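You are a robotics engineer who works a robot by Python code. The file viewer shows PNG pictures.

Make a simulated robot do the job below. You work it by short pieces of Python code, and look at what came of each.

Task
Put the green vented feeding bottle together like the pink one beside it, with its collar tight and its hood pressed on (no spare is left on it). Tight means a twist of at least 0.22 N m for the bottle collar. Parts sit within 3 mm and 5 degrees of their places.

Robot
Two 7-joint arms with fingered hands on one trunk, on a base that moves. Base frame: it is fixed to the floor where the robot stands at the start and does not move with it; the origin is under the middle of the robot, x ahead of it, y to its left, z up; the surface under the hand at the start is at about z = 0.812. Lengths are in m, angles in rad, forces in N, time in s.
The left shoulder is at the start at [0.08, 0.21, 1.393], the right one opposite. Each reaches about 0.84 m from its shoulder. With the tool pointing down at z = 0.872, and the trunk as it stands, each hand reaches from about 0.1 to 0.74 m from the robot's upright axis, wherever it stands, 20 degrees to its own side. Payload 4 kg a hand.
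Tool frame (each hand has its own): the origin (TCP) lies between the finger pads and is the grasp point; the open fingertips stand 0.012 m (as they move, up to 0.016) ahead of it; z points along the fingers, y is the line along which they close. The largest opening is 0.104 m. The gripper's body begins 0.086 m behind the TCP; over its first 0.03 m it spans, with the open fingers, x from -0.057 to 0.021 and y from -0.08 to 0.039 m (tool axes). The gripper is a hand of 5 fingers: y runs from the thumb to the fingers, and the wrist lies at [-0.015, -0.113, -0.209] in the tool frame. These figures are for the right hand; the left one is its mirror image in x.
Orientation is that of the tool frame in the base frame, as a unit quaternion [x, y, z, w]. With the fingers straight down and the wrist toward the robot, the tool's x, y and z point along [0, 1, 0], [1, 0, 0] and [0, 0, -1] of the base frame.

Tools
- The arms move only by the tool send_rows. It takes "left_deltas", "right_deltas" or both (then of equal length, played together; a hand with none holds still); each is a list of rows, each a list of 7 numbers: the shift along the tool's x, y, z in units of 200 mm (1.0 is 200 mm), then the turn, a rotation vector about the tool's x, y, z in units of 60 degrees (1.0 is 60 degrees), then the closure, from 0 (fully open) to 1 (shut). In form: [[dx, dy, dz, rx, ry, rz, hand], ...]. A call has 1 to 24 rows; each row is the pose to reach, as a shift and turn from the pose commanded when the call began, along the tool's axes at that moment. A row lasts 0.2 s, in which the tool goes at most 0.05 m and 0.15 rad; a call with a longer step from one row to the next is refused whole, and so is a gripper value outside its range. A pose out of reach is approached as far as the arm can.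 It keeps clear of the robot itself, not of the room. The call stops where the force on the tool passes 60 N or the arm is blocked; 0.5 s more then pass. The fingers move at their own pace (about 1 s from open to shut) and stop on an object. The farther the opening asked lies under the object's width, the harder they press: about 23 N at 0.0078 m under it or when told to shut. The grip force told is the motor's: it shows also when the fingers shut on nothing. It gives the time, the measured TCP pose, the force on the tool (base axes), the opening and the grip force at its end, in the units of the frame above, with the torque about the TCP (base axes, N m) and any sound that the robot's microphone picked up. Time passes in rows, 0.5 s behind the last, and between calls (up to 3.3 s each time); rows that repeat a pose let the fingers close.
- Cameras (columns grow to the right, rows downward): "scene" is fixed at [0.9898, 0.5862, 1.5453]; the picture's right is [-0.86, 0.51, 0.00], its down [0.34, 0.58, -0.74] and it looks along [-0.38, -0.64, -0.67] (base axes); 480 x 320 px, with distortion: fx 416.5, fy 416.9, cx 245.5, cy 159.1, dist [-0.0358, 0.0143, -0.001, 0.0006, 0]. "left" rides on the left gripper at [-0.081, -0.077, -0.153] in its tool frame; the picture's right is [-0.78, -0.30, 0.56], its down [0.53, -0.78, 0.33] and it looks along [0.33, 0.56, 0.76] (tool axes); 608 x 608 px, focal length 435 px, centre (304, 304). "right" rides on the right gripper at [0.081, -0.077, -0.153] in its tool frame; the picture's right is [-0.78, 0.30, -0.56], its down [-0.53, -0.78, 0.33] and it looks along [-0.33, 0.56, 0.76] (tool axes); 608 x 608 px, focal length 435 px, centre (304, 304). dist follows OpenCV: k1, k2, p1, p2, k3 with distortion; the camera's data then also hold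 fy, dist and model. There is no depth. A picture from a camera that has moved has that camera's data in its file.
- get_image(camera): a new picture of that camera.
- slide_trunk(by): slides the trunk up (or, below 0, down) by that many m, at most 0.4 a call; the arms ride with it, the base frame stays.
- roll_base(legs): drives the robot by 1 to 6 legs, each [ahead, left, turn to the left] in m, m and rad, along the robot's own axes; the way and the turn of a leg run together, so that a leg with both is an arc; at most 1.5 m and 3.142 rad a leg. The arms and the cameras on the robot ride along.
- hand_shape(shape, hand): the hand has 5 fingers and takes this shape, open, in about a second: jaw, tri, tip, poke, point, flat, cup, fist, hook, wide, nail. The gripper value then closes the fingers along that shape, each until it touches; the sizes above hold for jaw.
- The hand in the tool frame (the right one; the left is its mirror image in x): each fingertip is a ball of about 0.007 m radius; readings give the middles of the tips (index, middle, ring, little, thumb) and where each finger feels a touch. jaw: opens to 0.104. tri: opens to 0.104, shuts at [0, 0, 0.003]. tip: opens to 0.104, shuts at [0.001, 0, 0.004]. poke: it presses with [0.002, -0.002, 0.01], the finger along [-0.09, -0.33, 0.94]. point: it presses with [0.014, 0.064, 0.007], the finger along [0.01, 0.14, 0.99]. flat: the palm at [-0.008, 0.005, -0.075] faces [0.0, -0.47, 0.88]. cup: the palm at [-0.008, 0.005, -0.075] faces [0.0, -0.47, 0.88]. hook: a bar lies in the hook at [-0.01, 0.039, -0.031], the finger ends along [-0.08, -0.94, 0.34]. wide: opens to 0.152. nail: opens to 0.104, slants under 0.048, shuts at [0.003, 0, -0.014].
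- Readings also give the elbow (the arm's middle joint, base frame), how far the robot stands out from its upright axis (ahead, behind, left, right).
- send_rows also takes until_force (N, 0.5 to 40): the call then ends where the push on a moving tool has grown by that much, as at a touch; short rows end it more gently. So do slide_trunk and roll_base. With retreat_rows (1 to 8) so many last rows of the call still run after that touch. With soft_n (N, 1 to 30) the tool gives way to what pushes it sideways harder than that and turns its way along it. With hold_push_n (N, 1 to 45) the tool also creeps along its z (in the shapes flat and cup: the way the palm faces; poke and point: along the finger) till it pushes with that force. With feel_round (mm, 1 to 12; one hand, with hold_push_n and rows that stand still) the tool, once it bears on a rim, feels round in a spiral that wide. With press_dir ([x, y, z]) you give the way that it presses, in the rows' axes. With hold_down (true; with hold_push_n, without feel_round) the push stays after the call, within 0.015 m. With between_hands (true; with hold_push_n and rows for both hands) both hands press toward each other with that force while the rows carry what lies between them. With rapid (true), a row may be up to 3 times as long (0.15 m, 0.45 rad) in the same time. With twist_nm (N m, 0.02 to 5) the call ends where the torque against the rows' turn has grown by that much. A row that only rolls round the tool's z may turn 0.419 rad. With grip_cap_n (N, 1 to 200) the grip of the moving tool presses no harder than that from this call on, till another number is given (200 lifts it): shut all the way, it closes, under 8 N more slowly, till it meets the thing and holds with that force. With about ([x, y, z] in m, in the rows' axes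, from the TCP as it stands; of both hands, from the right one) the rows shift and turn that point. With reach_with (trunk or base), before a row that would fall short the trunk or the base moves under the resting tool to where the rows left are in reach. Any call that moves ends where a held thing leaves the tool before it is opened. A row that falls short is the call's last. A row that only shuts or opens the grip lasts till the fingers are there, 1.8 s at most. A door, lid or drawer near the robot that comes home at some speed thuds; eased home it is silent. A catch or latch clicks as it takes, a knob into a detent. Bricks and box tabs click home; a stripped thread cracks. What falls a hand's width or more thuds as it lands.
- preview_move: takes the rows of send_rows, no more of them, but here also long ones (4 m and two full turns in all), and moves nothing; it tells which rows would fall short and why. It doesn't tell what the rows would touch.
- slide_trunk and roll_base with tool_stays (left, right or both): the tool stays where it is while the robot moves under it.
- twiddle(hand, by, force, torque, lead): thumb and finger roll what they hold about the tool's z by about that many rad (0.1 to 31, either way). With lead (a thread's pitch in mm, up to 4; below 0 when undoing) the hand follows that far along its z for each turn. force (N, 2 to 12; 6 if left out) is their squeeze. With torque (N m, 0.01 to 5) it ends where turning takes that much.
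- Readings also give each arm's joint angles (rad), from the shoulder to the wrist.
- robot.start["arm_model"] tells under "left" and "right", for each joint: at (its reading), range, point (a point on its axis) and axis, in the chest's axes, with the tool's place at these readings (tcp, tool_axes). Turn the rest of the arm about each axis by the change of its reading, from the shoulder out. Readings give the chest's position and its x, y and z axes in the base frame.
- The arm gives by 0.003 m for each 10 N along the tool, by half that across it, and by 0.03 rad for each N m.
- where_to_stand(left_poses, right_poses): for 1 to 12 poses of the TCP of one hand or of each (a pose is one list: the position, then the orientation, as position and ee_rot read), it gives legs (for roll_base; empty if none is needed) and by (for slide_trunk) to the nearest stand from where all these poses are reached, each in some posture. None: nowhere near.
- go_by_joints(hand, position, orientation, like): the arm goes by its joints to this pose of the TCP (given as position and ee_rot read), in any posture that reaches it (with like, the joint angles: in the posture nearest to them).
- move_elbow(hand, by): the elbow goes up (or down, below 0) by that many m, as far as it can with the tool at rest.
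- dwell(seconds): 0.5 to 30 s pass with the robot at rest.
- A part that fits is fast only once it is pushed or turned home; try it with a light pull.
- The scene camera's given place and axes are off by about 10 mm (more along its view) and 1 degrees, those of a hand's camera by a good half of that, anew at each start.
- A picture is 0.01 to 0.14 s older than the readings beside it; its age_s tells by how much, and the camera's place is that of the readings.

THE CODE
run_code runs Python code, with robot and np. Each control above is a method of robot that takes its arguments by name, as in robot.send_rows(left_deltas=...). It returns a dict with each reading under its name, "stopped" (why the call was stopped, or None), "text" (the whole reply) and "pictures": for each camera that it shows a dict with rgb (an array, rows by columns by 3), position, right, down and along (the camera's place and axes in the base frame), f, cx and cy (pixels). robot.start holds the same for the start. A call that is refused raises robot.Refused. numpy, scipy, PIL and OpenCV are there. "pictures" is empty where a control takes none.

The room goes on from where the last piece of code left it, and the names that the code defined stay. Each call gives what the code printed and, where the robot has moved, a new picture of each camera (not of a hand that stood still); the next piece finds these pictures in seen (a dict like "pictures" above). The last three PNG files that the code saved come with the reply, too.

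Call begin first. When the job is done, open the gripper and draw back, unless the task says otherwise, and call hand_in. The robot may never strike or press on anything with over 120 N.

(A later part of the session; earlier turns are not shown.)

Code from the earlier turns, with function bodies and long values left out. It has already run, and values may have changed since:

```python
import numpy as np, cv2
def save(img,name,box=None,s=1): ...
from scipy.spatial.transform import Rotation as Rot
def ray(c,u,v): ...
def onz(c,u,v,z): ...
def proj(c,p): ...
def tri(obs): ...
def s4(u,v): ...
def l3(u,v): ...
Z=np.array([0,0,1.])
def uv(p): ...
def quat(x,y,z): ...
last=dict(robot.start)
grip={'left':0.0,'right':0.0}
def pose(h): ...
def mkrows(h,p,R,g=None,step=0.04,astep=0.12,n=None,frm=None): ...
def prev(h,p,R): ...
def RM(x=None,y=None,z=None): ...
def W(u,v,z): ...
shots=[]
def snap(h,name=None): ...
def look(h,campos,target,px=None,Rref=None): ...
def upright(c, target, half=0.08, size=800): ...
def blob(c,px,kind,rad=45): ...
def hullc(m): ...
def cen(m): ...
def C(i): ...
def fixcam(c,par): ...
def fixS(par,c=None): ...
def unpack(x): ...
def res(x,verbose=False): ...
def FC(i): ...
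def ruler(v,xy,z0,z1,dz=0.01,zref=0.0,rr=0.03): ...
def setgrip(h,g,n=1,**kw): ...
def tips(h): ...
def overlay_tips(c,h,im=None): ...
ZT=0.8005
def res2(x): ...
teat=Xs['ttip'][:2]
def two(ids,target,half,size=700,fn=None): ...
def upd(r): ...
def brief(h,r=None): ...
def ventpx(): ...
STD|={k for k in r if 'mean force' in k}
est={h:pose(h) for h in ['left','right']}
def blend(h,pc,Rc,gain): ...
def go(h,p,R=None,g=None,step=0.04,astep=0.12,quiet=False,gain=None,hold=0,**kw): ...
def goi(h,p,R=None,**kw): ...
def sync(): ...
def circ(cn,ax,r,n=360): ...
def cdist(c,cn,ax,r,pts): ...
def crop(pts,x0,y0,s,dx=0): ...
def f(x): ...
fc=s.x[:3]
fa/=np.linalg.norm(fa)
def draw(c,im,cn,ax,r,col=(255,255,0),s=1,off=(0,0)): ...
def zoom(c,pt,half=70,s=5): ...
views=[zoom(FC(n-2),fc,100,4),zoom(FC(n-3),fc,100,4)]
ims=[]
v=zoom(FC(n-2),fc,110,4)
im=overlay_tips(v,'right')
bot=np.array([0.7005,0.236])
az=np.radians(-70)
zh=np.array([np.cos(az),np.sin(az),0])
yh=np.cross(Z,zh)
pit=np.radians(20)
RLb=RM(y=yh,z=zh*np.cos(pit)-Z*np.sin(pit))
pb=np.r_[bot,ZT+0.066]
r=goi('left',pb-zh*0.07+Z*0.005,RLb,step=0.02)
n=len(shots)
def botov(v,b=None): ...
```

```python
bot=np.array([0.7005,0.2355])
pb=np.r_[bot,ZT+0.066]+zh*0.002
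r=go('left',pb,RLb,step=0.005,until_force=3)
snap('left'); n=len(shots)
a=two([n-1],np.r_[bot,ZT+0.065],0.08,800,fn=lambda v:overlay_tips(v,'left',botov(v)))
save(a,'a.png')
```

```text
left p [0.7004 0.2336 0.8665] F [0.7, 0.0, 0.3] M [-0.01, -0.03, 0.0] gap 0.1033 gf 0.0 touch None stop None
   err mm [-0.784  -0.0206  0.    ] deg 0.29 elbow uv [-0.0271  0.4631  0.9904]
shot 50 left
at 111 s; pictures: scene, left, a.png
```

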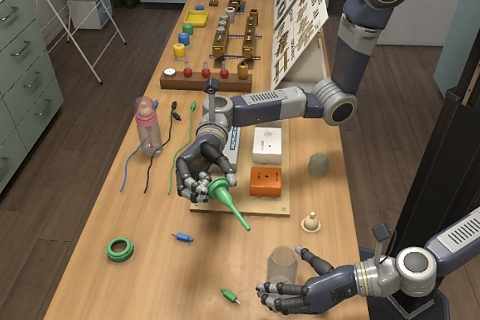

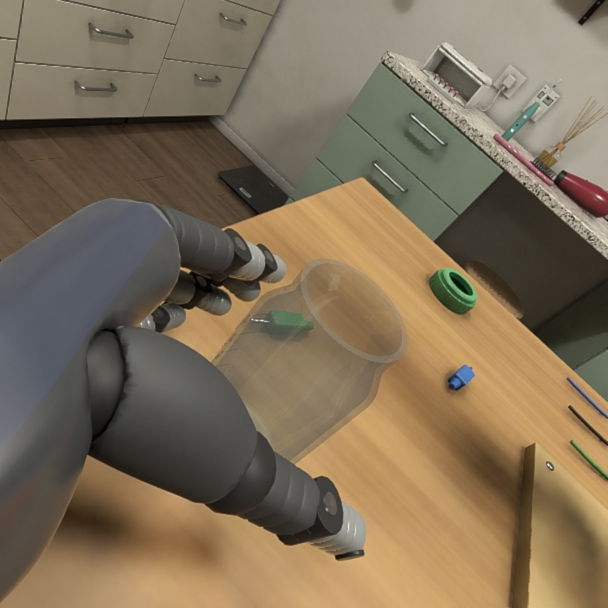

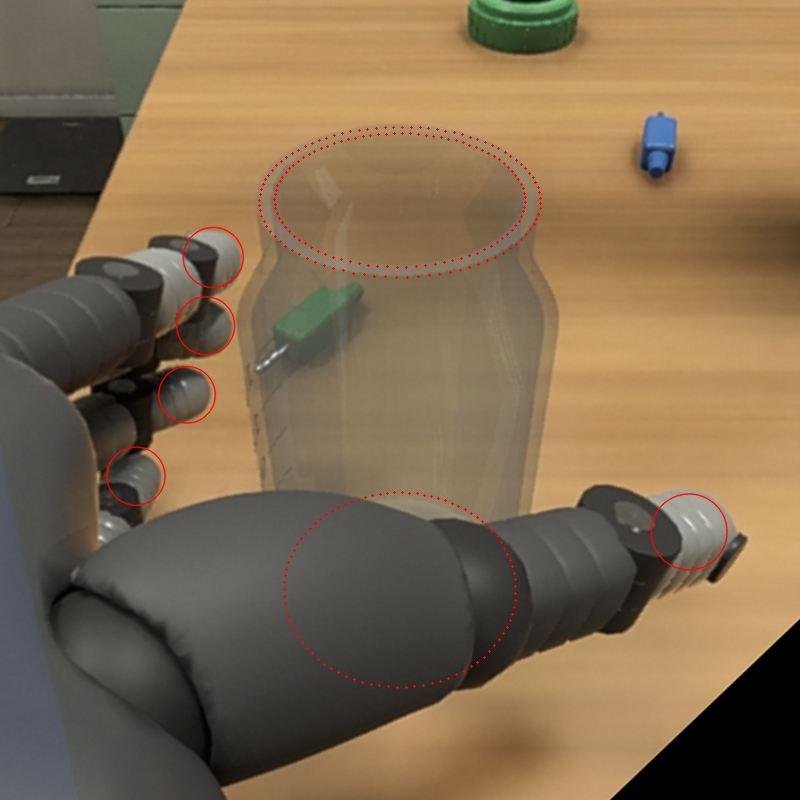

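```python
r=setgrip('left',0.36,2); brief('left')
r=setgrip('left',1.0,4,grip_cap_n=6); brief('left')
r=setgrip('left',1.0,4,grip_cap_n=16); brief('left'); print(r['left_fingertips'])
snap('left'); n=len(shots)
a=two([n-1],np.r_[bot,ZT+0.085],0.06,900,fn=lambda v:overlay_tips(v,'left',botov(v)))
save(a,'a.png')
```

```text
** left_mean force : [-0.1, -0.17, 0.07]
  ** right_mean force : [0.18, -0.03, -0.1]
left p [0.7003 0.2338 0.8667] F [0.2, 0.0, -0.3] M [0.03, -0.03, -0.01] gap 0.0657 gf 0.2 touch None stop None
  ** left_mean force : [-0.01, 0.05, 0.11]
  ** right_mean force : [0.04, 0.28, 0.04]
left p [0.7002 0.2338 0.8667] F [-0.1, -0.6, -0.4] M [0.01, -0.03, 0.0] gap 0.051 gf 6.1 touch [[-0.0052, 0.0259, 0.0029], [0.0101, 0.0274, 0.0015], [0.0271, 0.0252, 0.0025], None, [0.0, -0.0299, -0.0009]] stop None
  ** left_mean force : [0.18, -0.02, 0.54]
  ** right_mean force : [0.06, 0.05, 0.06]
left p [0.7007 0.2331 0.8666] F [0.5, 0.4, 0.5] M [0.02, 0.0, 0.02] gap 0.0479 gf 15.8 touch [[-0.0064, 0.026, 0.0027], [0.0113, 0.0267, 0.0031], [0.0265, 0.0256, 0.0013], None, [0.0007, -0.0291, 0.0004]] stop None
[[-0.0065, 0.0305, 0.0044], [0.0113, 0.033, 0.0038], [0.027, 0.031, 0.0002], [0.0426, 0.0271, -0.0113], [0.0002, -0.0344, 0.003]]
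shot 51 left
at 115 s; pictures: scene, left, a.png
```

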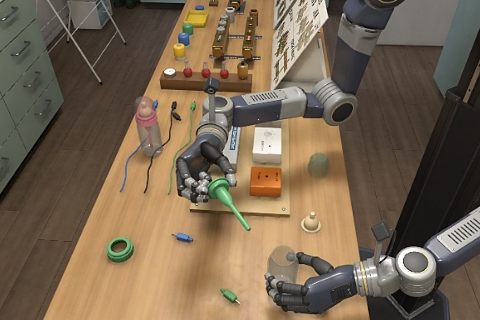

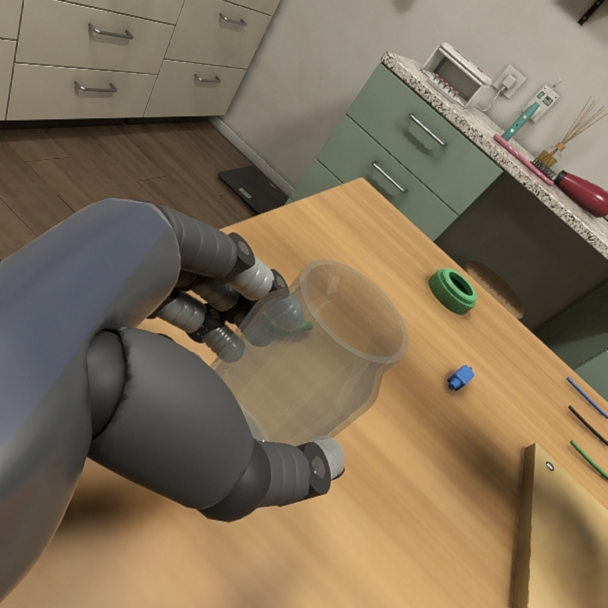

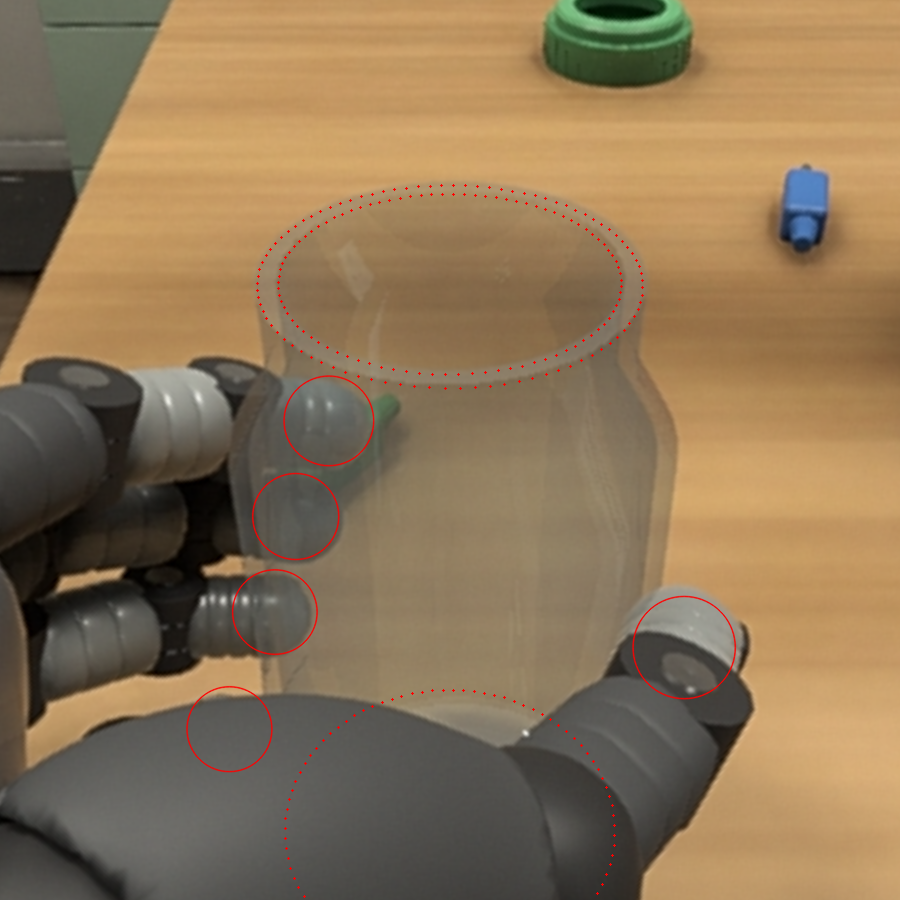

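```python
def RD(deg): a=np.radians(deg); return RM(y=[np.cos(a),np.sin(a),0],z=-Z)
RIM=ZT+0.1122
print(prev('right',[0.74,0.15,1.06],RD(65)))
r=go('right',[0.74,0.15,1.06],RD(65),astep=0.08,step=0.02); print(r['right_joint angles'])
r=goi('right',np.r_[bot,RIM+0.125],RD(65),step=0.015); print(r['right_joint angles'])
snap('right'); snap('left'); n=len(shots)
def ventov(v):
    im=botov(v); p,R=est['right']
    draw(v,im,p+R.apply([0,0,0.0023]),R.apply(Z),0.0223); draw(v,im,p+R.apply([0,0,0.107]),R.apply(Z),0.0037)
    return im
save(two([n-2,n-1],np.r_[bot,RIM+0.06],0.085,800,fn=ventov),'a.png')
```

```text
every row is in reach
right fingertips at the last pose, as now bent (base frame): [[0.742, 0.176, 1.055], [0.758, 0.168, 1.055], [0.761, 0.135, 1.125], [0.771, 0.128, 1.129], [0.727, 0.124, 1.056]]
right p [0.7392 0.15   1.0595] F [0.2, -0.4, 0.6] M [0.01, 0.01, 0.02] gap 0.0375 gf 7.2 touch [[0.0068, 0.0212, 0.0038], [-0.0062, 0.0202, 0.004], None, None, [0.0002, -0.0221, 0.0028]] stop None
   err mm [-0.8  0.  -0.5] deg 0.29 elbow uv [0.5069 0.1936 1.0749]
[0.384, 0.899, -0.763, 1.644, 1.026, -1.628, -0.367]
right p [0.7006 0.2368 1.0374] F [0.1, 0.6, -0.5] M [-0.05, 0.0, -0.02] gap 0.0375 gf 6.9 touch [[0.0074, 0.0212, 0.0043], [-0.0062, 0.0214, 0.0035], None, None, [0.0, -0.0219, 0.0029]] stop None
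   err mm [ 0.1  1.3 -0.3] deg 0.21 elbow uv [0.4885 0.2308 1.0643]
[0.197, 0.841, -0.846, 1.696, 0.871, -1.545, -0.166]
shot 52 right
shot 53 left
at 123 s; pictures: scene, right, a.png
```

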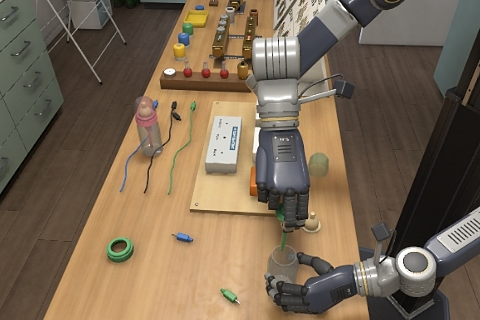

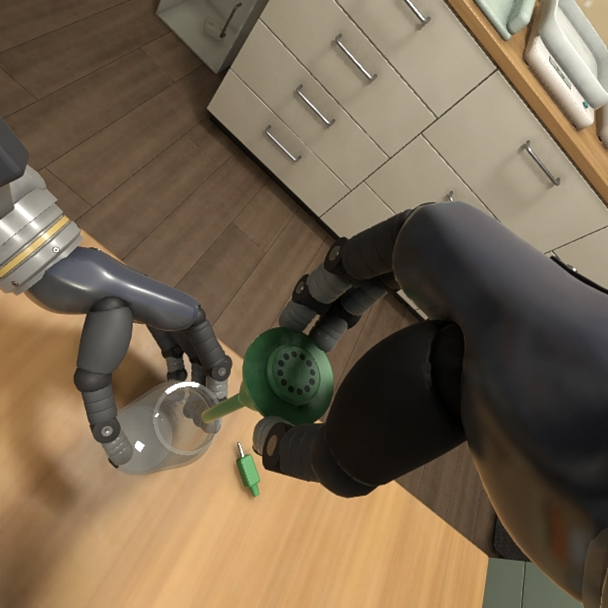

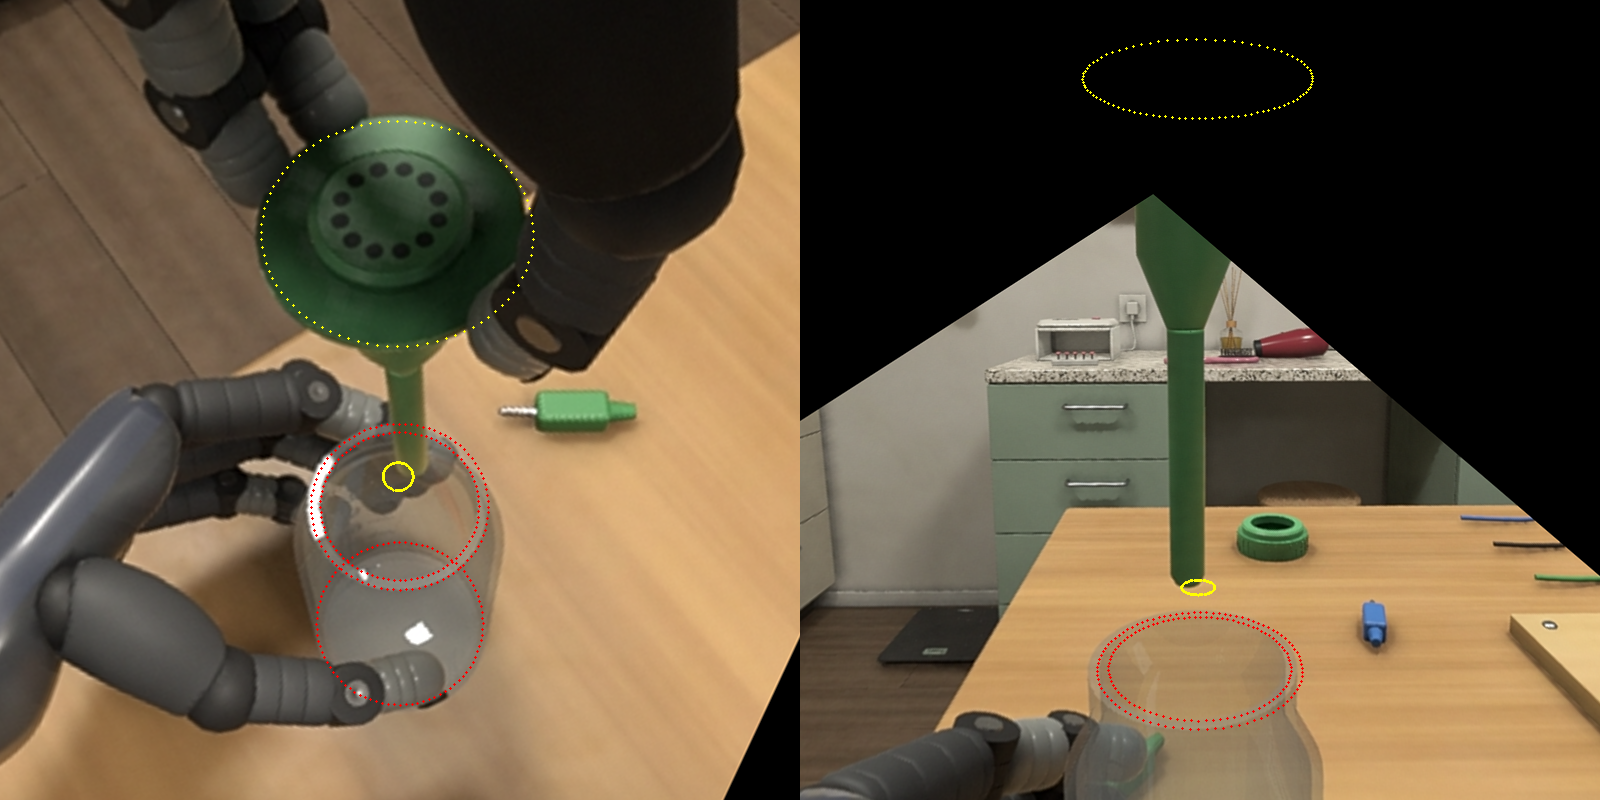

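```python
r=go('right',np.r_[bot,RIM+0.06],RD(65),step=0.008,until_force=2)
r=go('right',np.r_[bot,RIM+0.021],RD(65),step=0.004,until_force=2); brief('left')
snap('right'); snap('left'); n=len(shots)
save(two([n-2,n-1],np.r_[bot,RIM+0.005],0.045,800,fn=ventov),'a.png')
```

```text
right p [0.7001 0.2362 0.9723] F [-0.1, 0.2, 0.5] M [-0.01, 0.0, -0.02] gap 0.0365 gf 7.3 touch [[0.0075, 0.02, 0.0039], [-0.0069, 0.0202, 0.0037], None, None, [-0.0011, -0.0225, 0.003]] stop None
   err mm [-0.4  0.7 -0.4] deg 0.24 elbow uv [0.4589 0.205  1.0344]
right p [0.6999 0.2353 0.933 ] F [0.3, -0.8, -0.2] M [0.04, 0.01, 0.0] gap 0.0368 gf 7.5 touch [[0.0069, 0.0196, 0.0039], [-0.0067, 0.0205, 0.0036], None, None, [0.0014, -0.0215, 0.0022]] stop None
   err mm [-0.6 -0.2 -0.7] deg 0.21 elbow uv [0.4441 0.1992 1.0248]
left p [0.7011 0.235  0.8673] F [0.0, -0.8, 1.2] M [0.01, -0.02, 0.0] gap 0.0473 gf 16.0 touch [[-0.0056, 0.0256, 0.003], [0.0111, 0.0266, 0.0022], [0.0269, 0.0259, 0.0015], None, [0.0002, -0.0303, 0.0002]] stop None
shot 54 right
shot 55 left
at 128 s; pictures: scene, right, a.png
```

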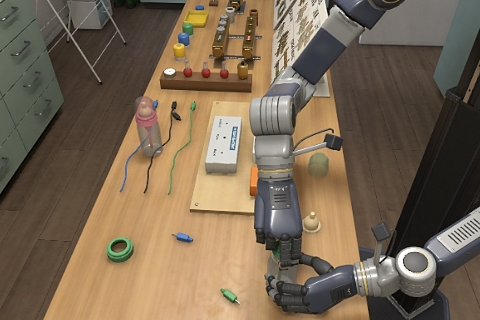

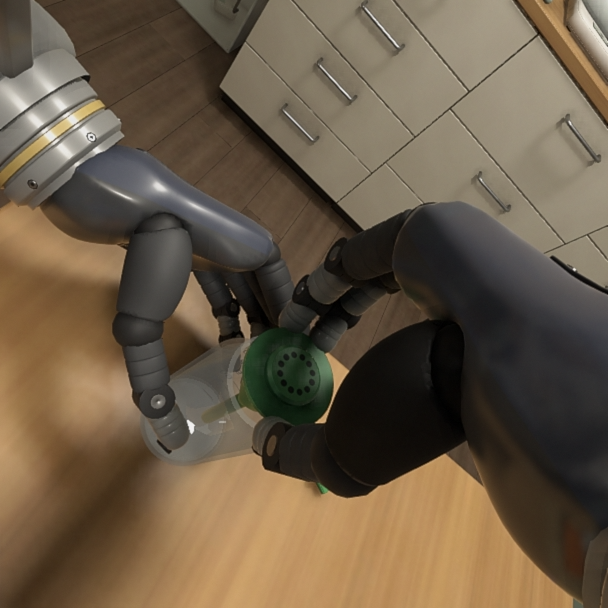

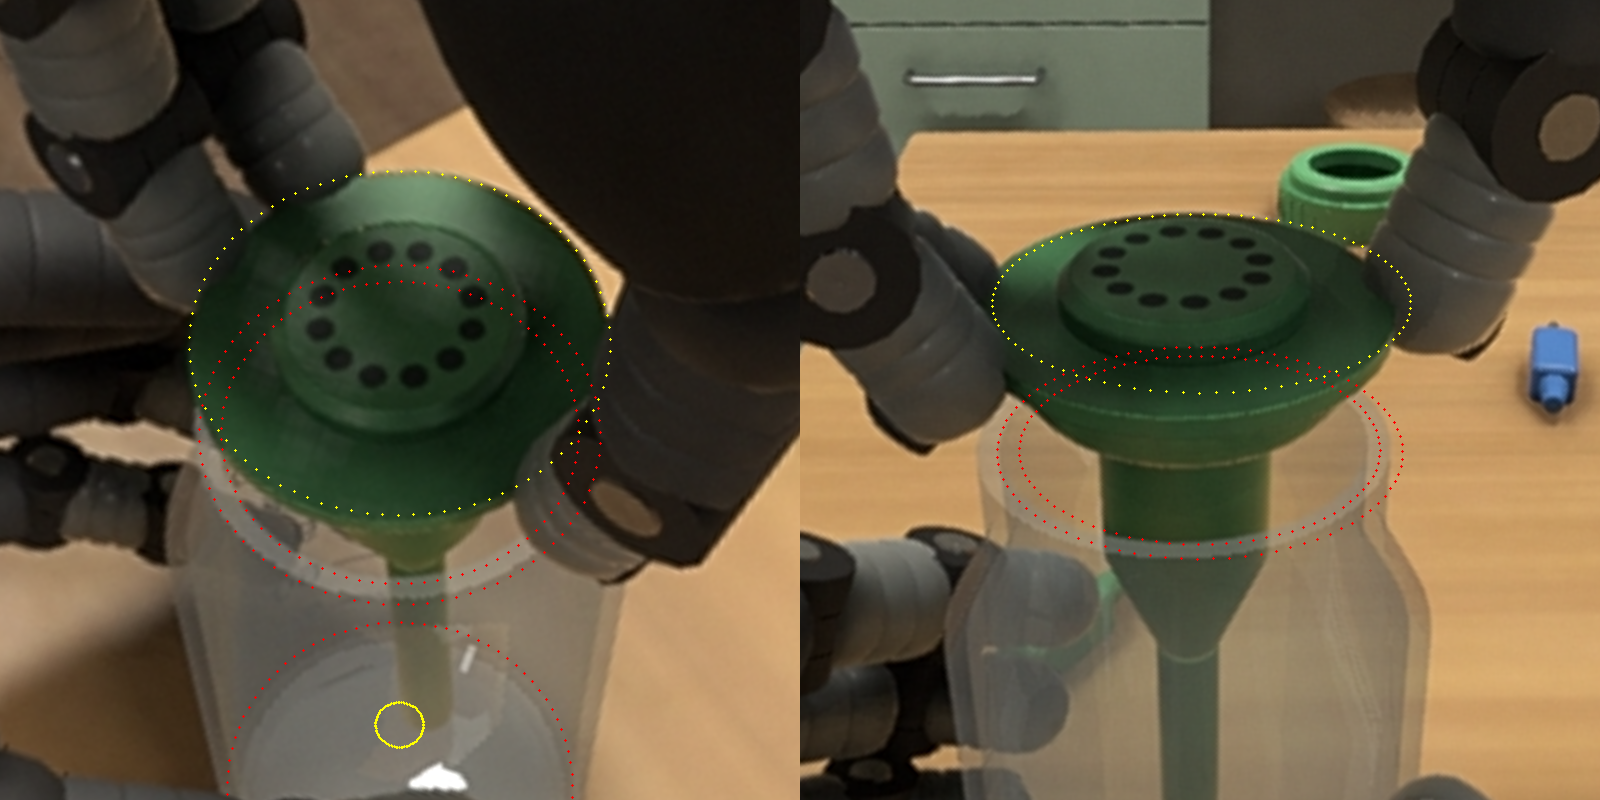

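```python
Rv=Rot.from_rotvec(np.radians([1.6,1.5,0]))*RD(65)
pv=est['right'][0]+[-0.0005,0.0004,0]
r=go('right',np.r_[pv[:2],RIM+0.016],Rv,step=0.002,until_force=2,gain=0.1)
r=go('right',np.r_[pv[:2],RIM+0.002],Rv,step=0.001,until_force=1.5,gain=0.1); brief('left')
snap('right'); snap('left'); n=len(shots)
save(two([n-2,n-1],np.r_[bot,RIM+0.0],0.045,800),'a.png')
print(pose('right')[0][2]-RIM)
```

```text
right p [0.6997 0.2362 0.9281] F [-0.4, 1.3, -0.1] M [0.01, 0.02, 0.01] gap 0.0368 gf 7.4 touch [[0.0075, 0.0192, 0.004], [-0.006, 0.0205, 0.0037], None, None, [0.0001, -0.0218, 0.0029]] stop None
   err mm [-0.09  0.37 -0.6 ] deg 0.24 elbow uv [0.4415 0.1968 1.0189]
  ** stopped in row 10 (right hand) : the force on the tool changed by as much as was asked; the commanded pose now lies on the row's line, as far along as the tool got
right p [0.7015 0.2369 0.9212] F [0.6, 0.9, 0.3] M [0.03, 0.01, -0.01] gap 0.0361 gf 6.7 touch [[0.0067, 0.022, 0.005], [-0.0061, 0.0203, 0.0039], None, None, [0.0, -0.0229, 0.0032]] stop stopped in row 10 (right hand): the force on the tool changed by as much as was asked; the commanded pose now lies on the row's line, as far along as the tool got
   err mm [1.71 1.07 6.5 ] deg 0.29 elbow uv [0.4356 0.1963 1.0172]
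left p [0.7009 0.2349 0.8673] F [-0.9, 0.0, 0.2] M [0.03, -0.03, 0.0] gap 0.0477 gf 16.0 touch [[-0.0061, 0.0254, 0.0033], [0.0117, 0.0268, 0.0031], [0.0273, 0.0256, 0.0015], None, [0.0007, -0.0301, 0.0005]] stop stopped in row 10 (right hand): the force on the tool changed by as much as was asked; the commanded pose now lies on the row's line, as far along as the tool got
shot 56 right
shot 57 left
0.008500000000000063
at 132 s; pictures: scene, right, a.png
```

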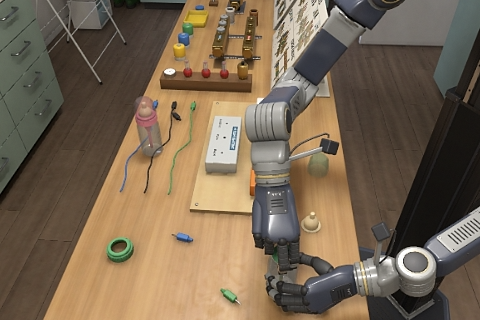

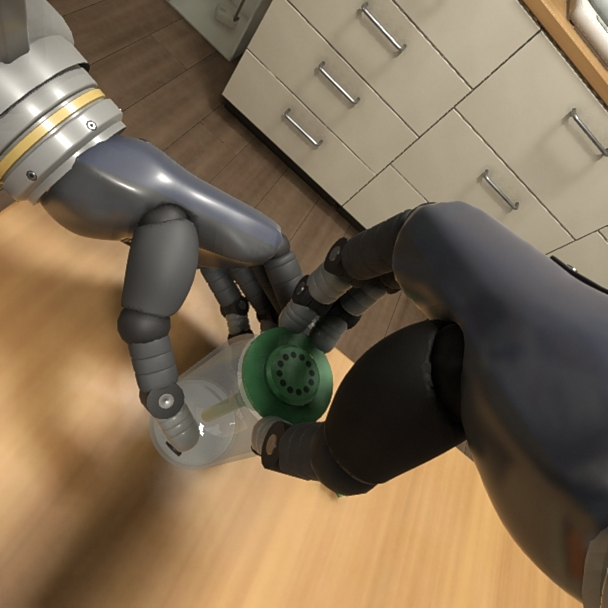

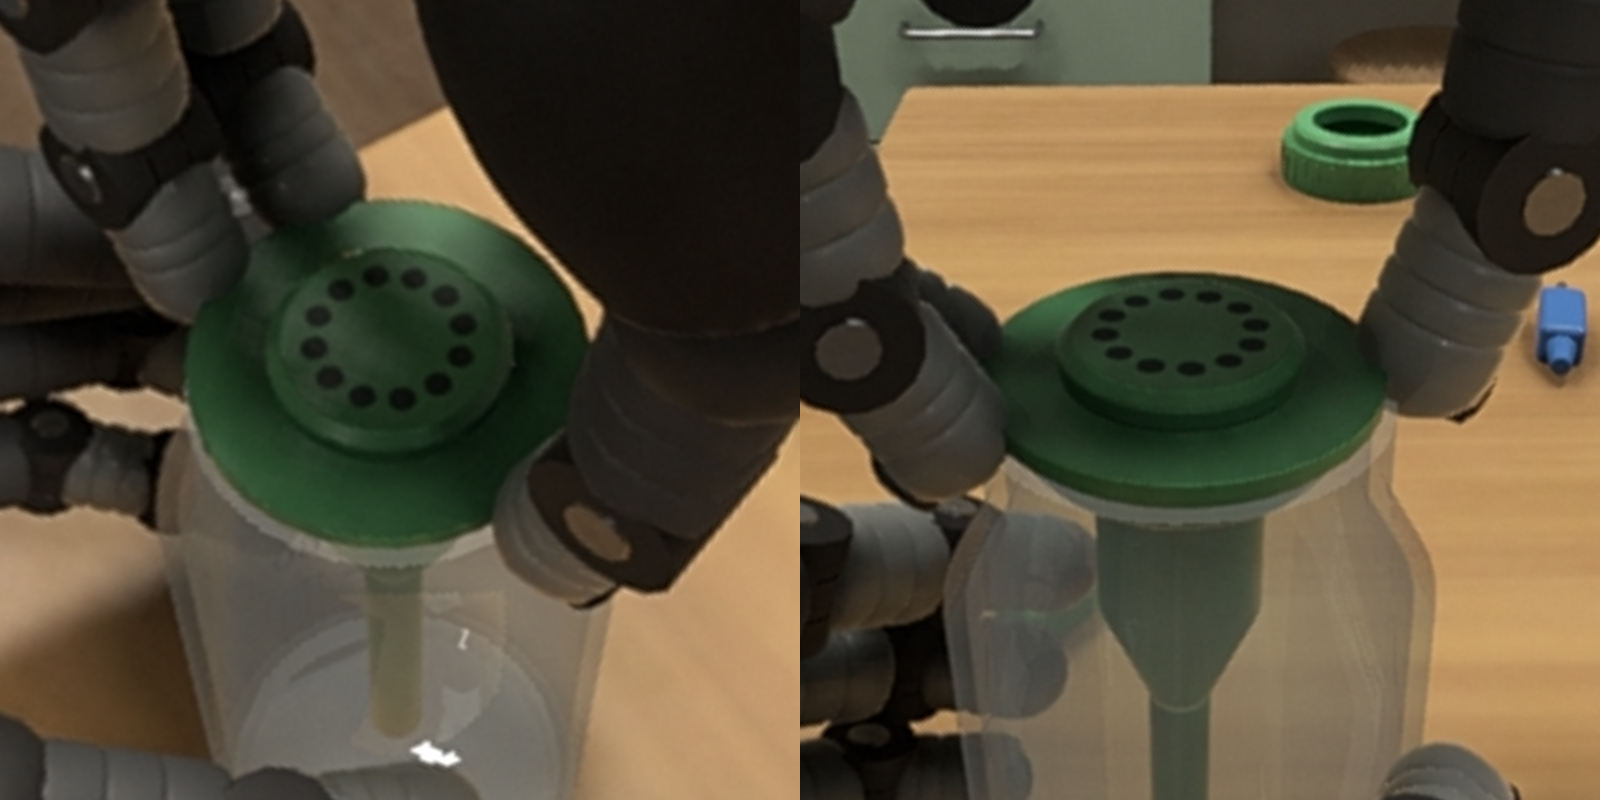

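```python
p,R=est['right']
r=go('right',p+[-0.0005,-0.0006,-0.003],R,step=0.0007,until_force=2.5,gain=0.1)
r=setgrip('right',0.45,2); brief('right')
r=go('right',np.r_[bot,RIM+0.06],RD(65),step=0.008,g=0.45)
snap('right'); snap('left'); n=len(shots)
save(two([n-2,n-1],np.r_[bot,RIM+0.0],0.045,800),'a.png')
```

```text
** stopped in row 5 (right hand) : the force on the tool changed by as much as was asked; the commanded pose now lies on the row's line, as far along as the tool got
right p [0.699  0.2372 0.9201] F [0.1, -0.2, 0.8] M [0.01, -0.02, -0.04] gap 0.0356 gf 6.2 touch [[0.0068, 0.0211, 0.0045], [-0.0054, 0.0194, 0.0039], None, None, [-0.0007, -0.0228, 0.005]] stop stopped in row 5 (right hand): the force on the tool changed by as much as was asked; the commanded pose now lies on the row's line, as far along as the tool got
   err mm [-2.   0.9  1.9] deg 0.0 elbow uv [0.4354 0.1925 1.0174]
  ** left_mean force : [-0.19, -0.24, 0.79]
  ** right_mean force : [0.22, -0.15, 0.36]
right p [0.7015 0.2355 0.9188] F [-0.2, 0.9, -0.3] M [0.0, 0.02, -0.02] gap 0.0584 gf 0.0 touch None stop None
right p [0.7008 0.2343 0.972 ] F [-0.6, 0.6, -0.1] M [-0.01, 0.03, -0.01] gap 0.0584 gf 0.0 touch None stop None
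   err mm [ 0.3 -1.2 -0.7] deg 0.21 elbow uv [0.4585 0.2056 1.0318]
shot 58 right
shot 59 left
at 137 s; pictures: scene, right, a.png
```

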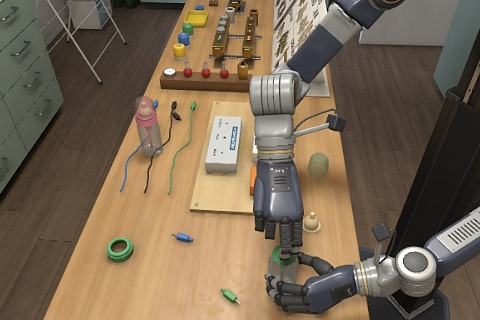

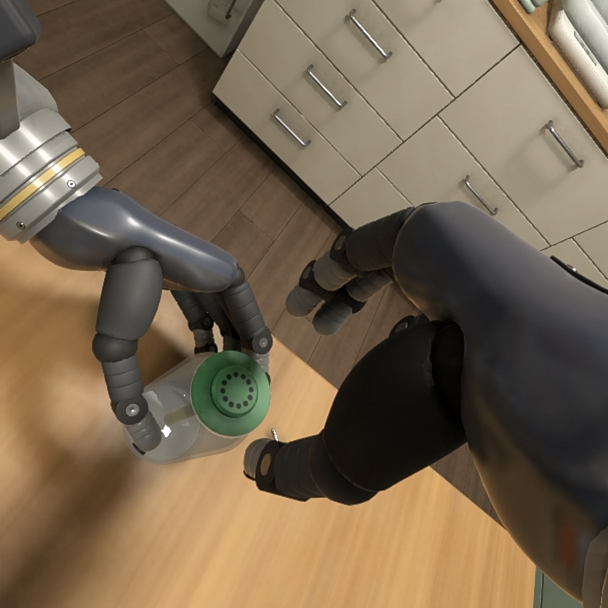

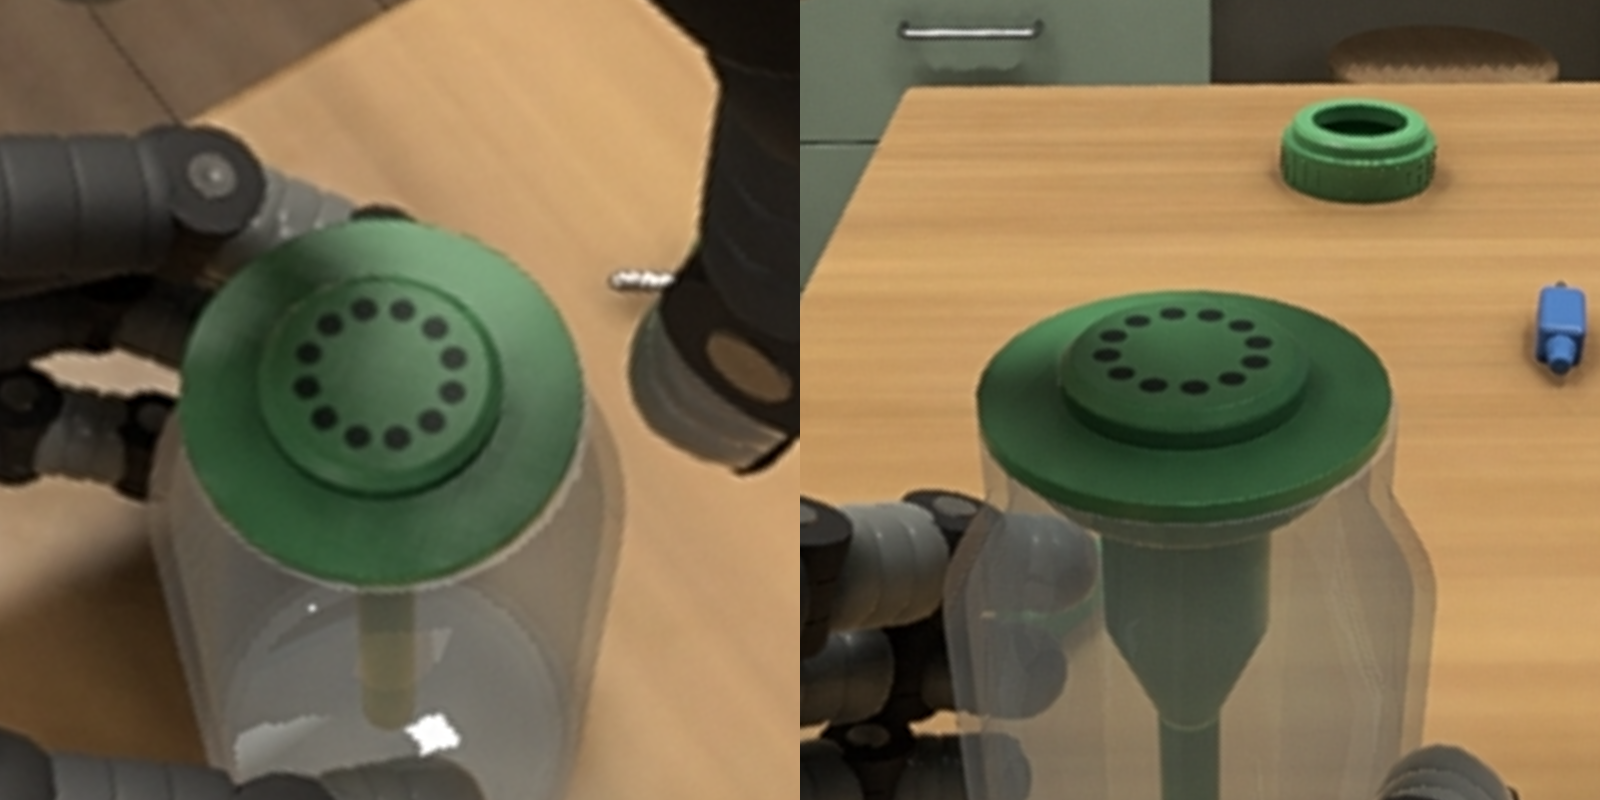

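```python
STD|={k for k in last if 'mean force' in k}
_upd=upd
def upd(r):
    for k,v in r.items():
        if k!='pictures': last[k]=v
        if k not in STD and not k.endswith('_touch') and 'mean force' not in k and not k.startswith('stopped in'): print('  **',k,':',v)
    for h in ['left','right']:
        if h+'_position' in r: last[h+'_touch']=r.get(h+'_touch')
    return r
bot=np.array([0.7004,0.2372])
print(prev('right',np.r_[teat,0.816],RD(65)))
r=go('right',[0.63,0.15,0.99],RD(65))
r=go('right',np.r_[teat,0.93],RD(65),step=0.025); snap('right'); print(r['right_joint angles'])
r=goi('right',np.r_[teat,0.875],RD(65),step=0.015); snap('right'); print(r['right_joint angles'])
n=len(shots)
def teatov(v,b=None,z0=ZT):
    b=teat if b is None else b
    im=v['rgb'].copy()
    for z,rr in [(0.002,0.0225),(0.0445,0.004)]: draw(v,im,np.r_[b,z0+z],Z,rr,(255,0,0))
    return im
save(two([n-2,n-1],np.r_[teat,ZT+0.02],0.045,800,fn=teatov),'a.png')
```

```text
every row is in reach
right fingertips at the last pose, as now bent (base frame): [[0.557, 0.17, 0.811], [0.573, 0.162, 0.811], [0.57, 0.118, 0.871], [0.58, 0.111, 0.877], [0.535, 0.1, 0.812]]
right p [0.6313 0.1484 0.9887] F [-0.2, 0.7, -0.4] M [-0.06, 0.03, 0.01] gap 0.0582 gf 0.1 touch None stop None
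   err mm [ 1.3 -1.6 -1.3] deg 0.37 elbow uv [0.4005 0.1449 0.9982]
right p [0.549  0.1344 0.9306] F [0.3, -0.9, -1.2] M [-0.03, 0.04, 0.02] gap 0.0582 gf 0.0 touch None stop None
   err mm [-0.0508 -0.3155  0.6   ] deg 0.34 elbow uv [0.1866 0.1765 0.989 ]
shot 60 right
[0.864, -0.278, -0.935, 2.218, 0.354, -1.733, -1.002]
right p [0.5497 0.1343 0.8763] F [1.0, -0.3, 0.4] M [0.0, 0.0, -0.02] gap 0.0582 gf 0.1 touch None stop None
   err mm [ 0.6492 -0.4155  1.3   ] deg 0.31 elbow uv [0.152  0.1879 1.0006]
shot 61 right
[0.84, -0.4, -0.801, 2.084, 0.326, -1.578, -1.211]
at 143 s; pictures: scene, right, a.png
```

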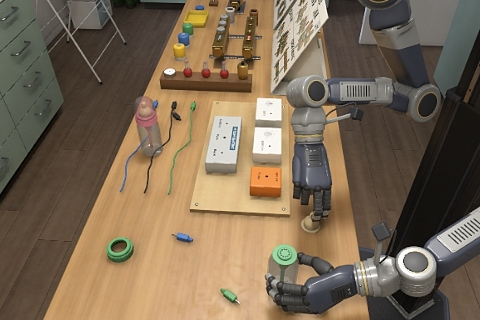

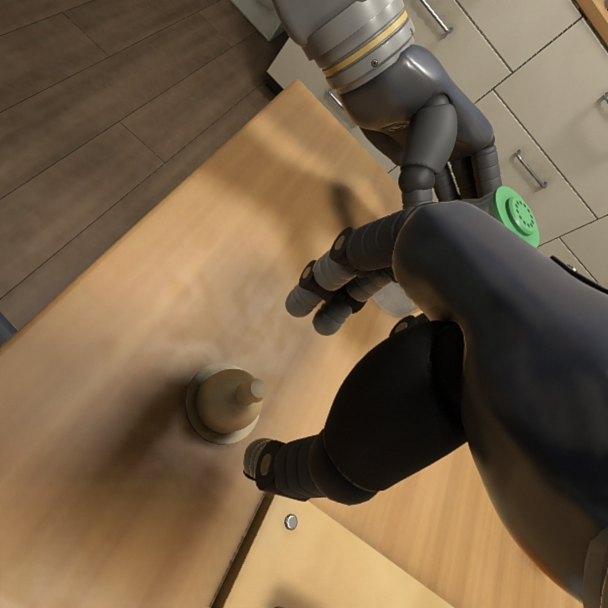

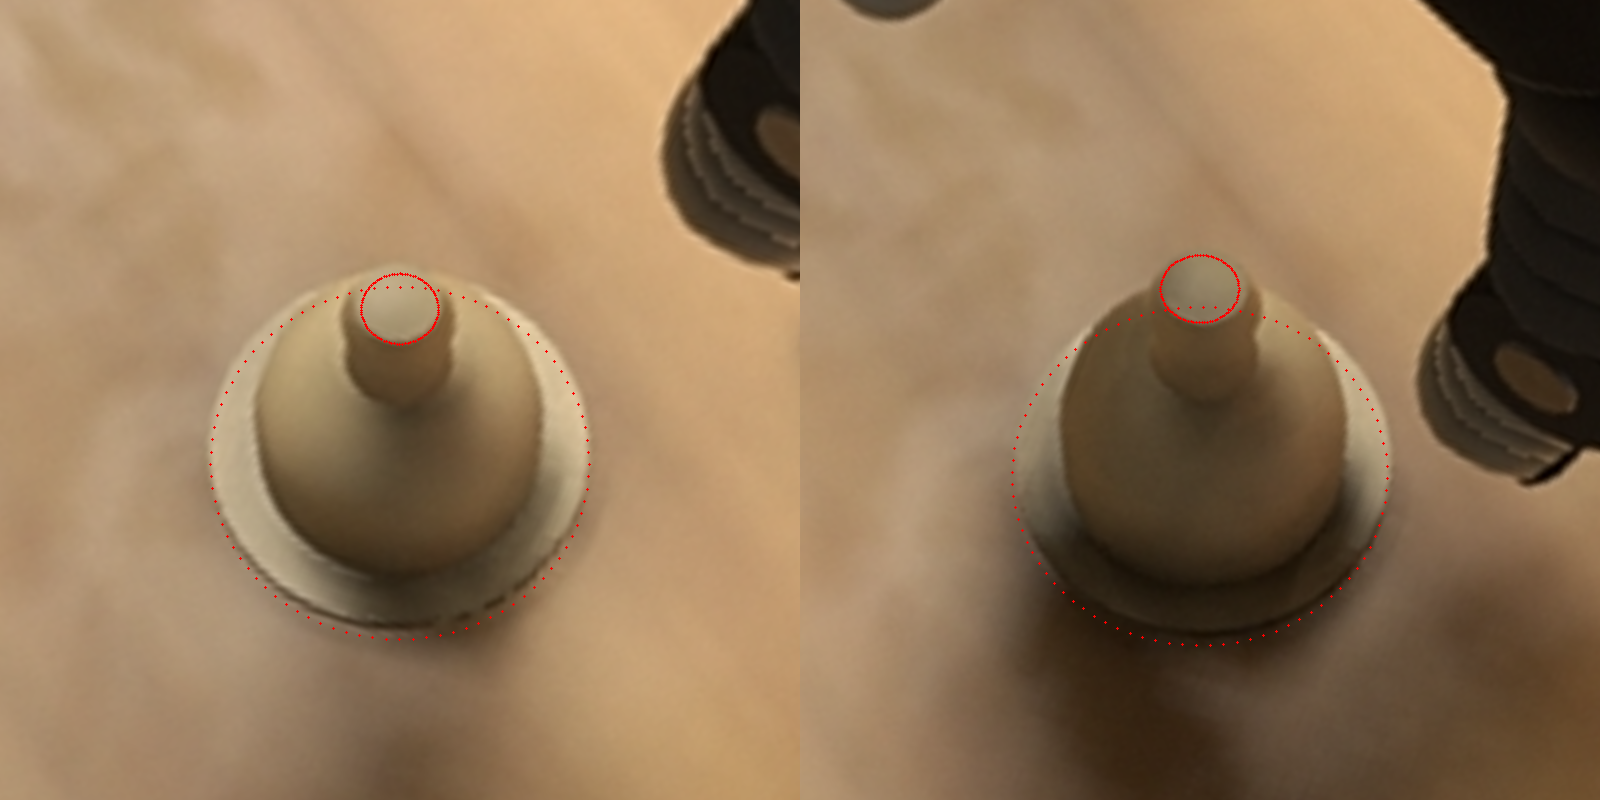

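```python
teat=np.array([0.5504,0.135])
r=go('right',np.r_[teat,0.84],RD(65),step=0.005,until_force=2.5)
r=go('right',np.r_[teat,ZT+0.0158],RD(65),step=0.003,until_force=2.5,g=0.5)
snap('right'); snap('scene'); n=len(shots)
save(two([n-2,n-1],np.r_[teat,ZT+0.02],0.05,800,fn=lambda v:overlay_tips(v,'right',teatov(v))),'a.png')
```

```text
right p [0.5502 0.1353 0.8403] F [0.9, -1.0, -0.1] M [-0.02, 0.02, 0.0] gap 0.0582 gf 0.1 touch None stop None
   err mm [-0.2  0.3  0.3] deg 0.31 elbow uv [0.1506 0.1696 0.9999]
right p [0.551  0.1349 0.8168] F [0.0, -0.3, -0.4] M [0.01, 0.02, 0.02] gap 0.052 gf 0.0 touch None stop None
   err mm [ 0.6 -0.1  0.5] deg 0.4 elbow uv [0.1501 0.1679 1.0012]
shot 62 right
shot 63 scene
at 147 s; pictures: scene, right, a.png
```

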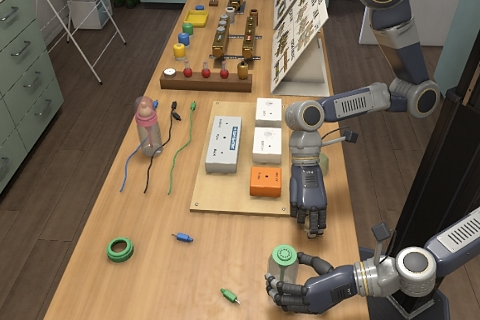

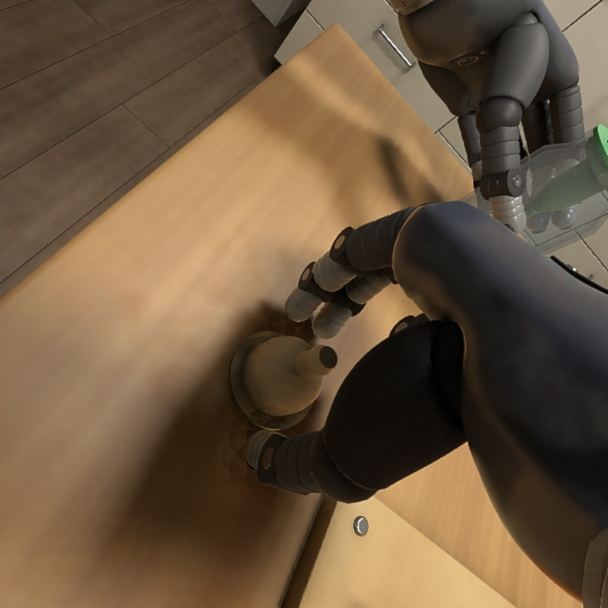

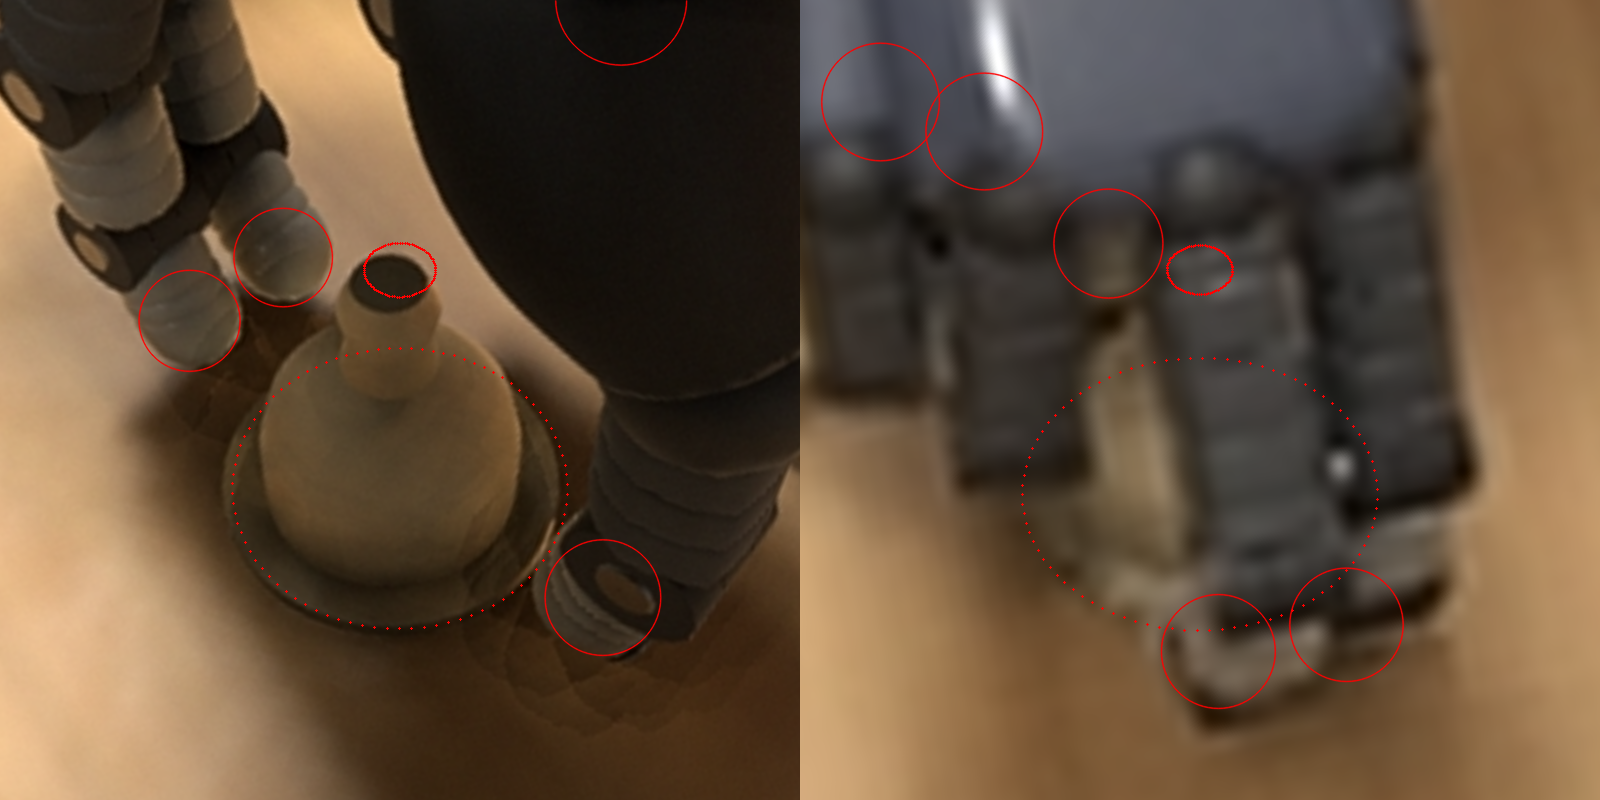

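```python
p,R=est['right']
r=go('right',p+[-0.0006,0.0007,-0.0003],R,gain=0.1)
r=setgrip('right',1.0,5,grip_cap_n=5); brief('right'); print(r['right_fingertips'])
p,R=est['right']
r=go('right',p+Z*0.05,R,step=0.008)
snap('right'); n=len(shots)
p,R=pose('right')
save(two([n-1],p,0.05,800,fn=lambda v:overlay_tips(v,'right',teatov(v,p[:2],p[2]-0.0155))),'a.png')
```

```text
right p [0.5509 0.1354 0.8164] F [0.1, 0.5, -0.2] M [0.04, 0.02, -0.04] gap 0.052 gf 0.1 touch None stop None
   err mm [ 0.89  -0.265  0.225] deg 0.13 elbow uv [0.1501 0.1679 1.0012]
right p [0.5516 0.1368 0.8163] F [0.7, 1.3, 0.4] M [0.02, 0.02, -0.01] gap 0.0266 gf 5.1 touch [[0.0081, 0.0158, 0.0038], [-0.0063, 0.0146, 0.0041], None, None, [0.0011, -0.0156, 0.0039]] stop None
[[0.009, 0.0214, 0.0037], [-0.0083, 0.0187, 0.0045], [-0.0249, -0.0074, -0.0614], [-0.0361, -0.0076, -0.0669], [-0.0001, -0.0221, 0.0033]]
right p [0.5491 0.1361 0.8649] F [0.7, -1.3, -0.3] M [0.03, -0.01, 0.01] gap 0.0271 gf 5.5 touch [[0.008, 0.0165, 0.0046], [-0.0065, 0.0153, 0.004], None, None, [0.0019, -0.0168, 0.0032]] stop None
   err mm [-0.999   0.4615 -1.2975] deg 0.26 elbow uv [0.1622 0.164  0.9963]
shot 64 right
at 152 s; pictures: scene, right, a.png
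```

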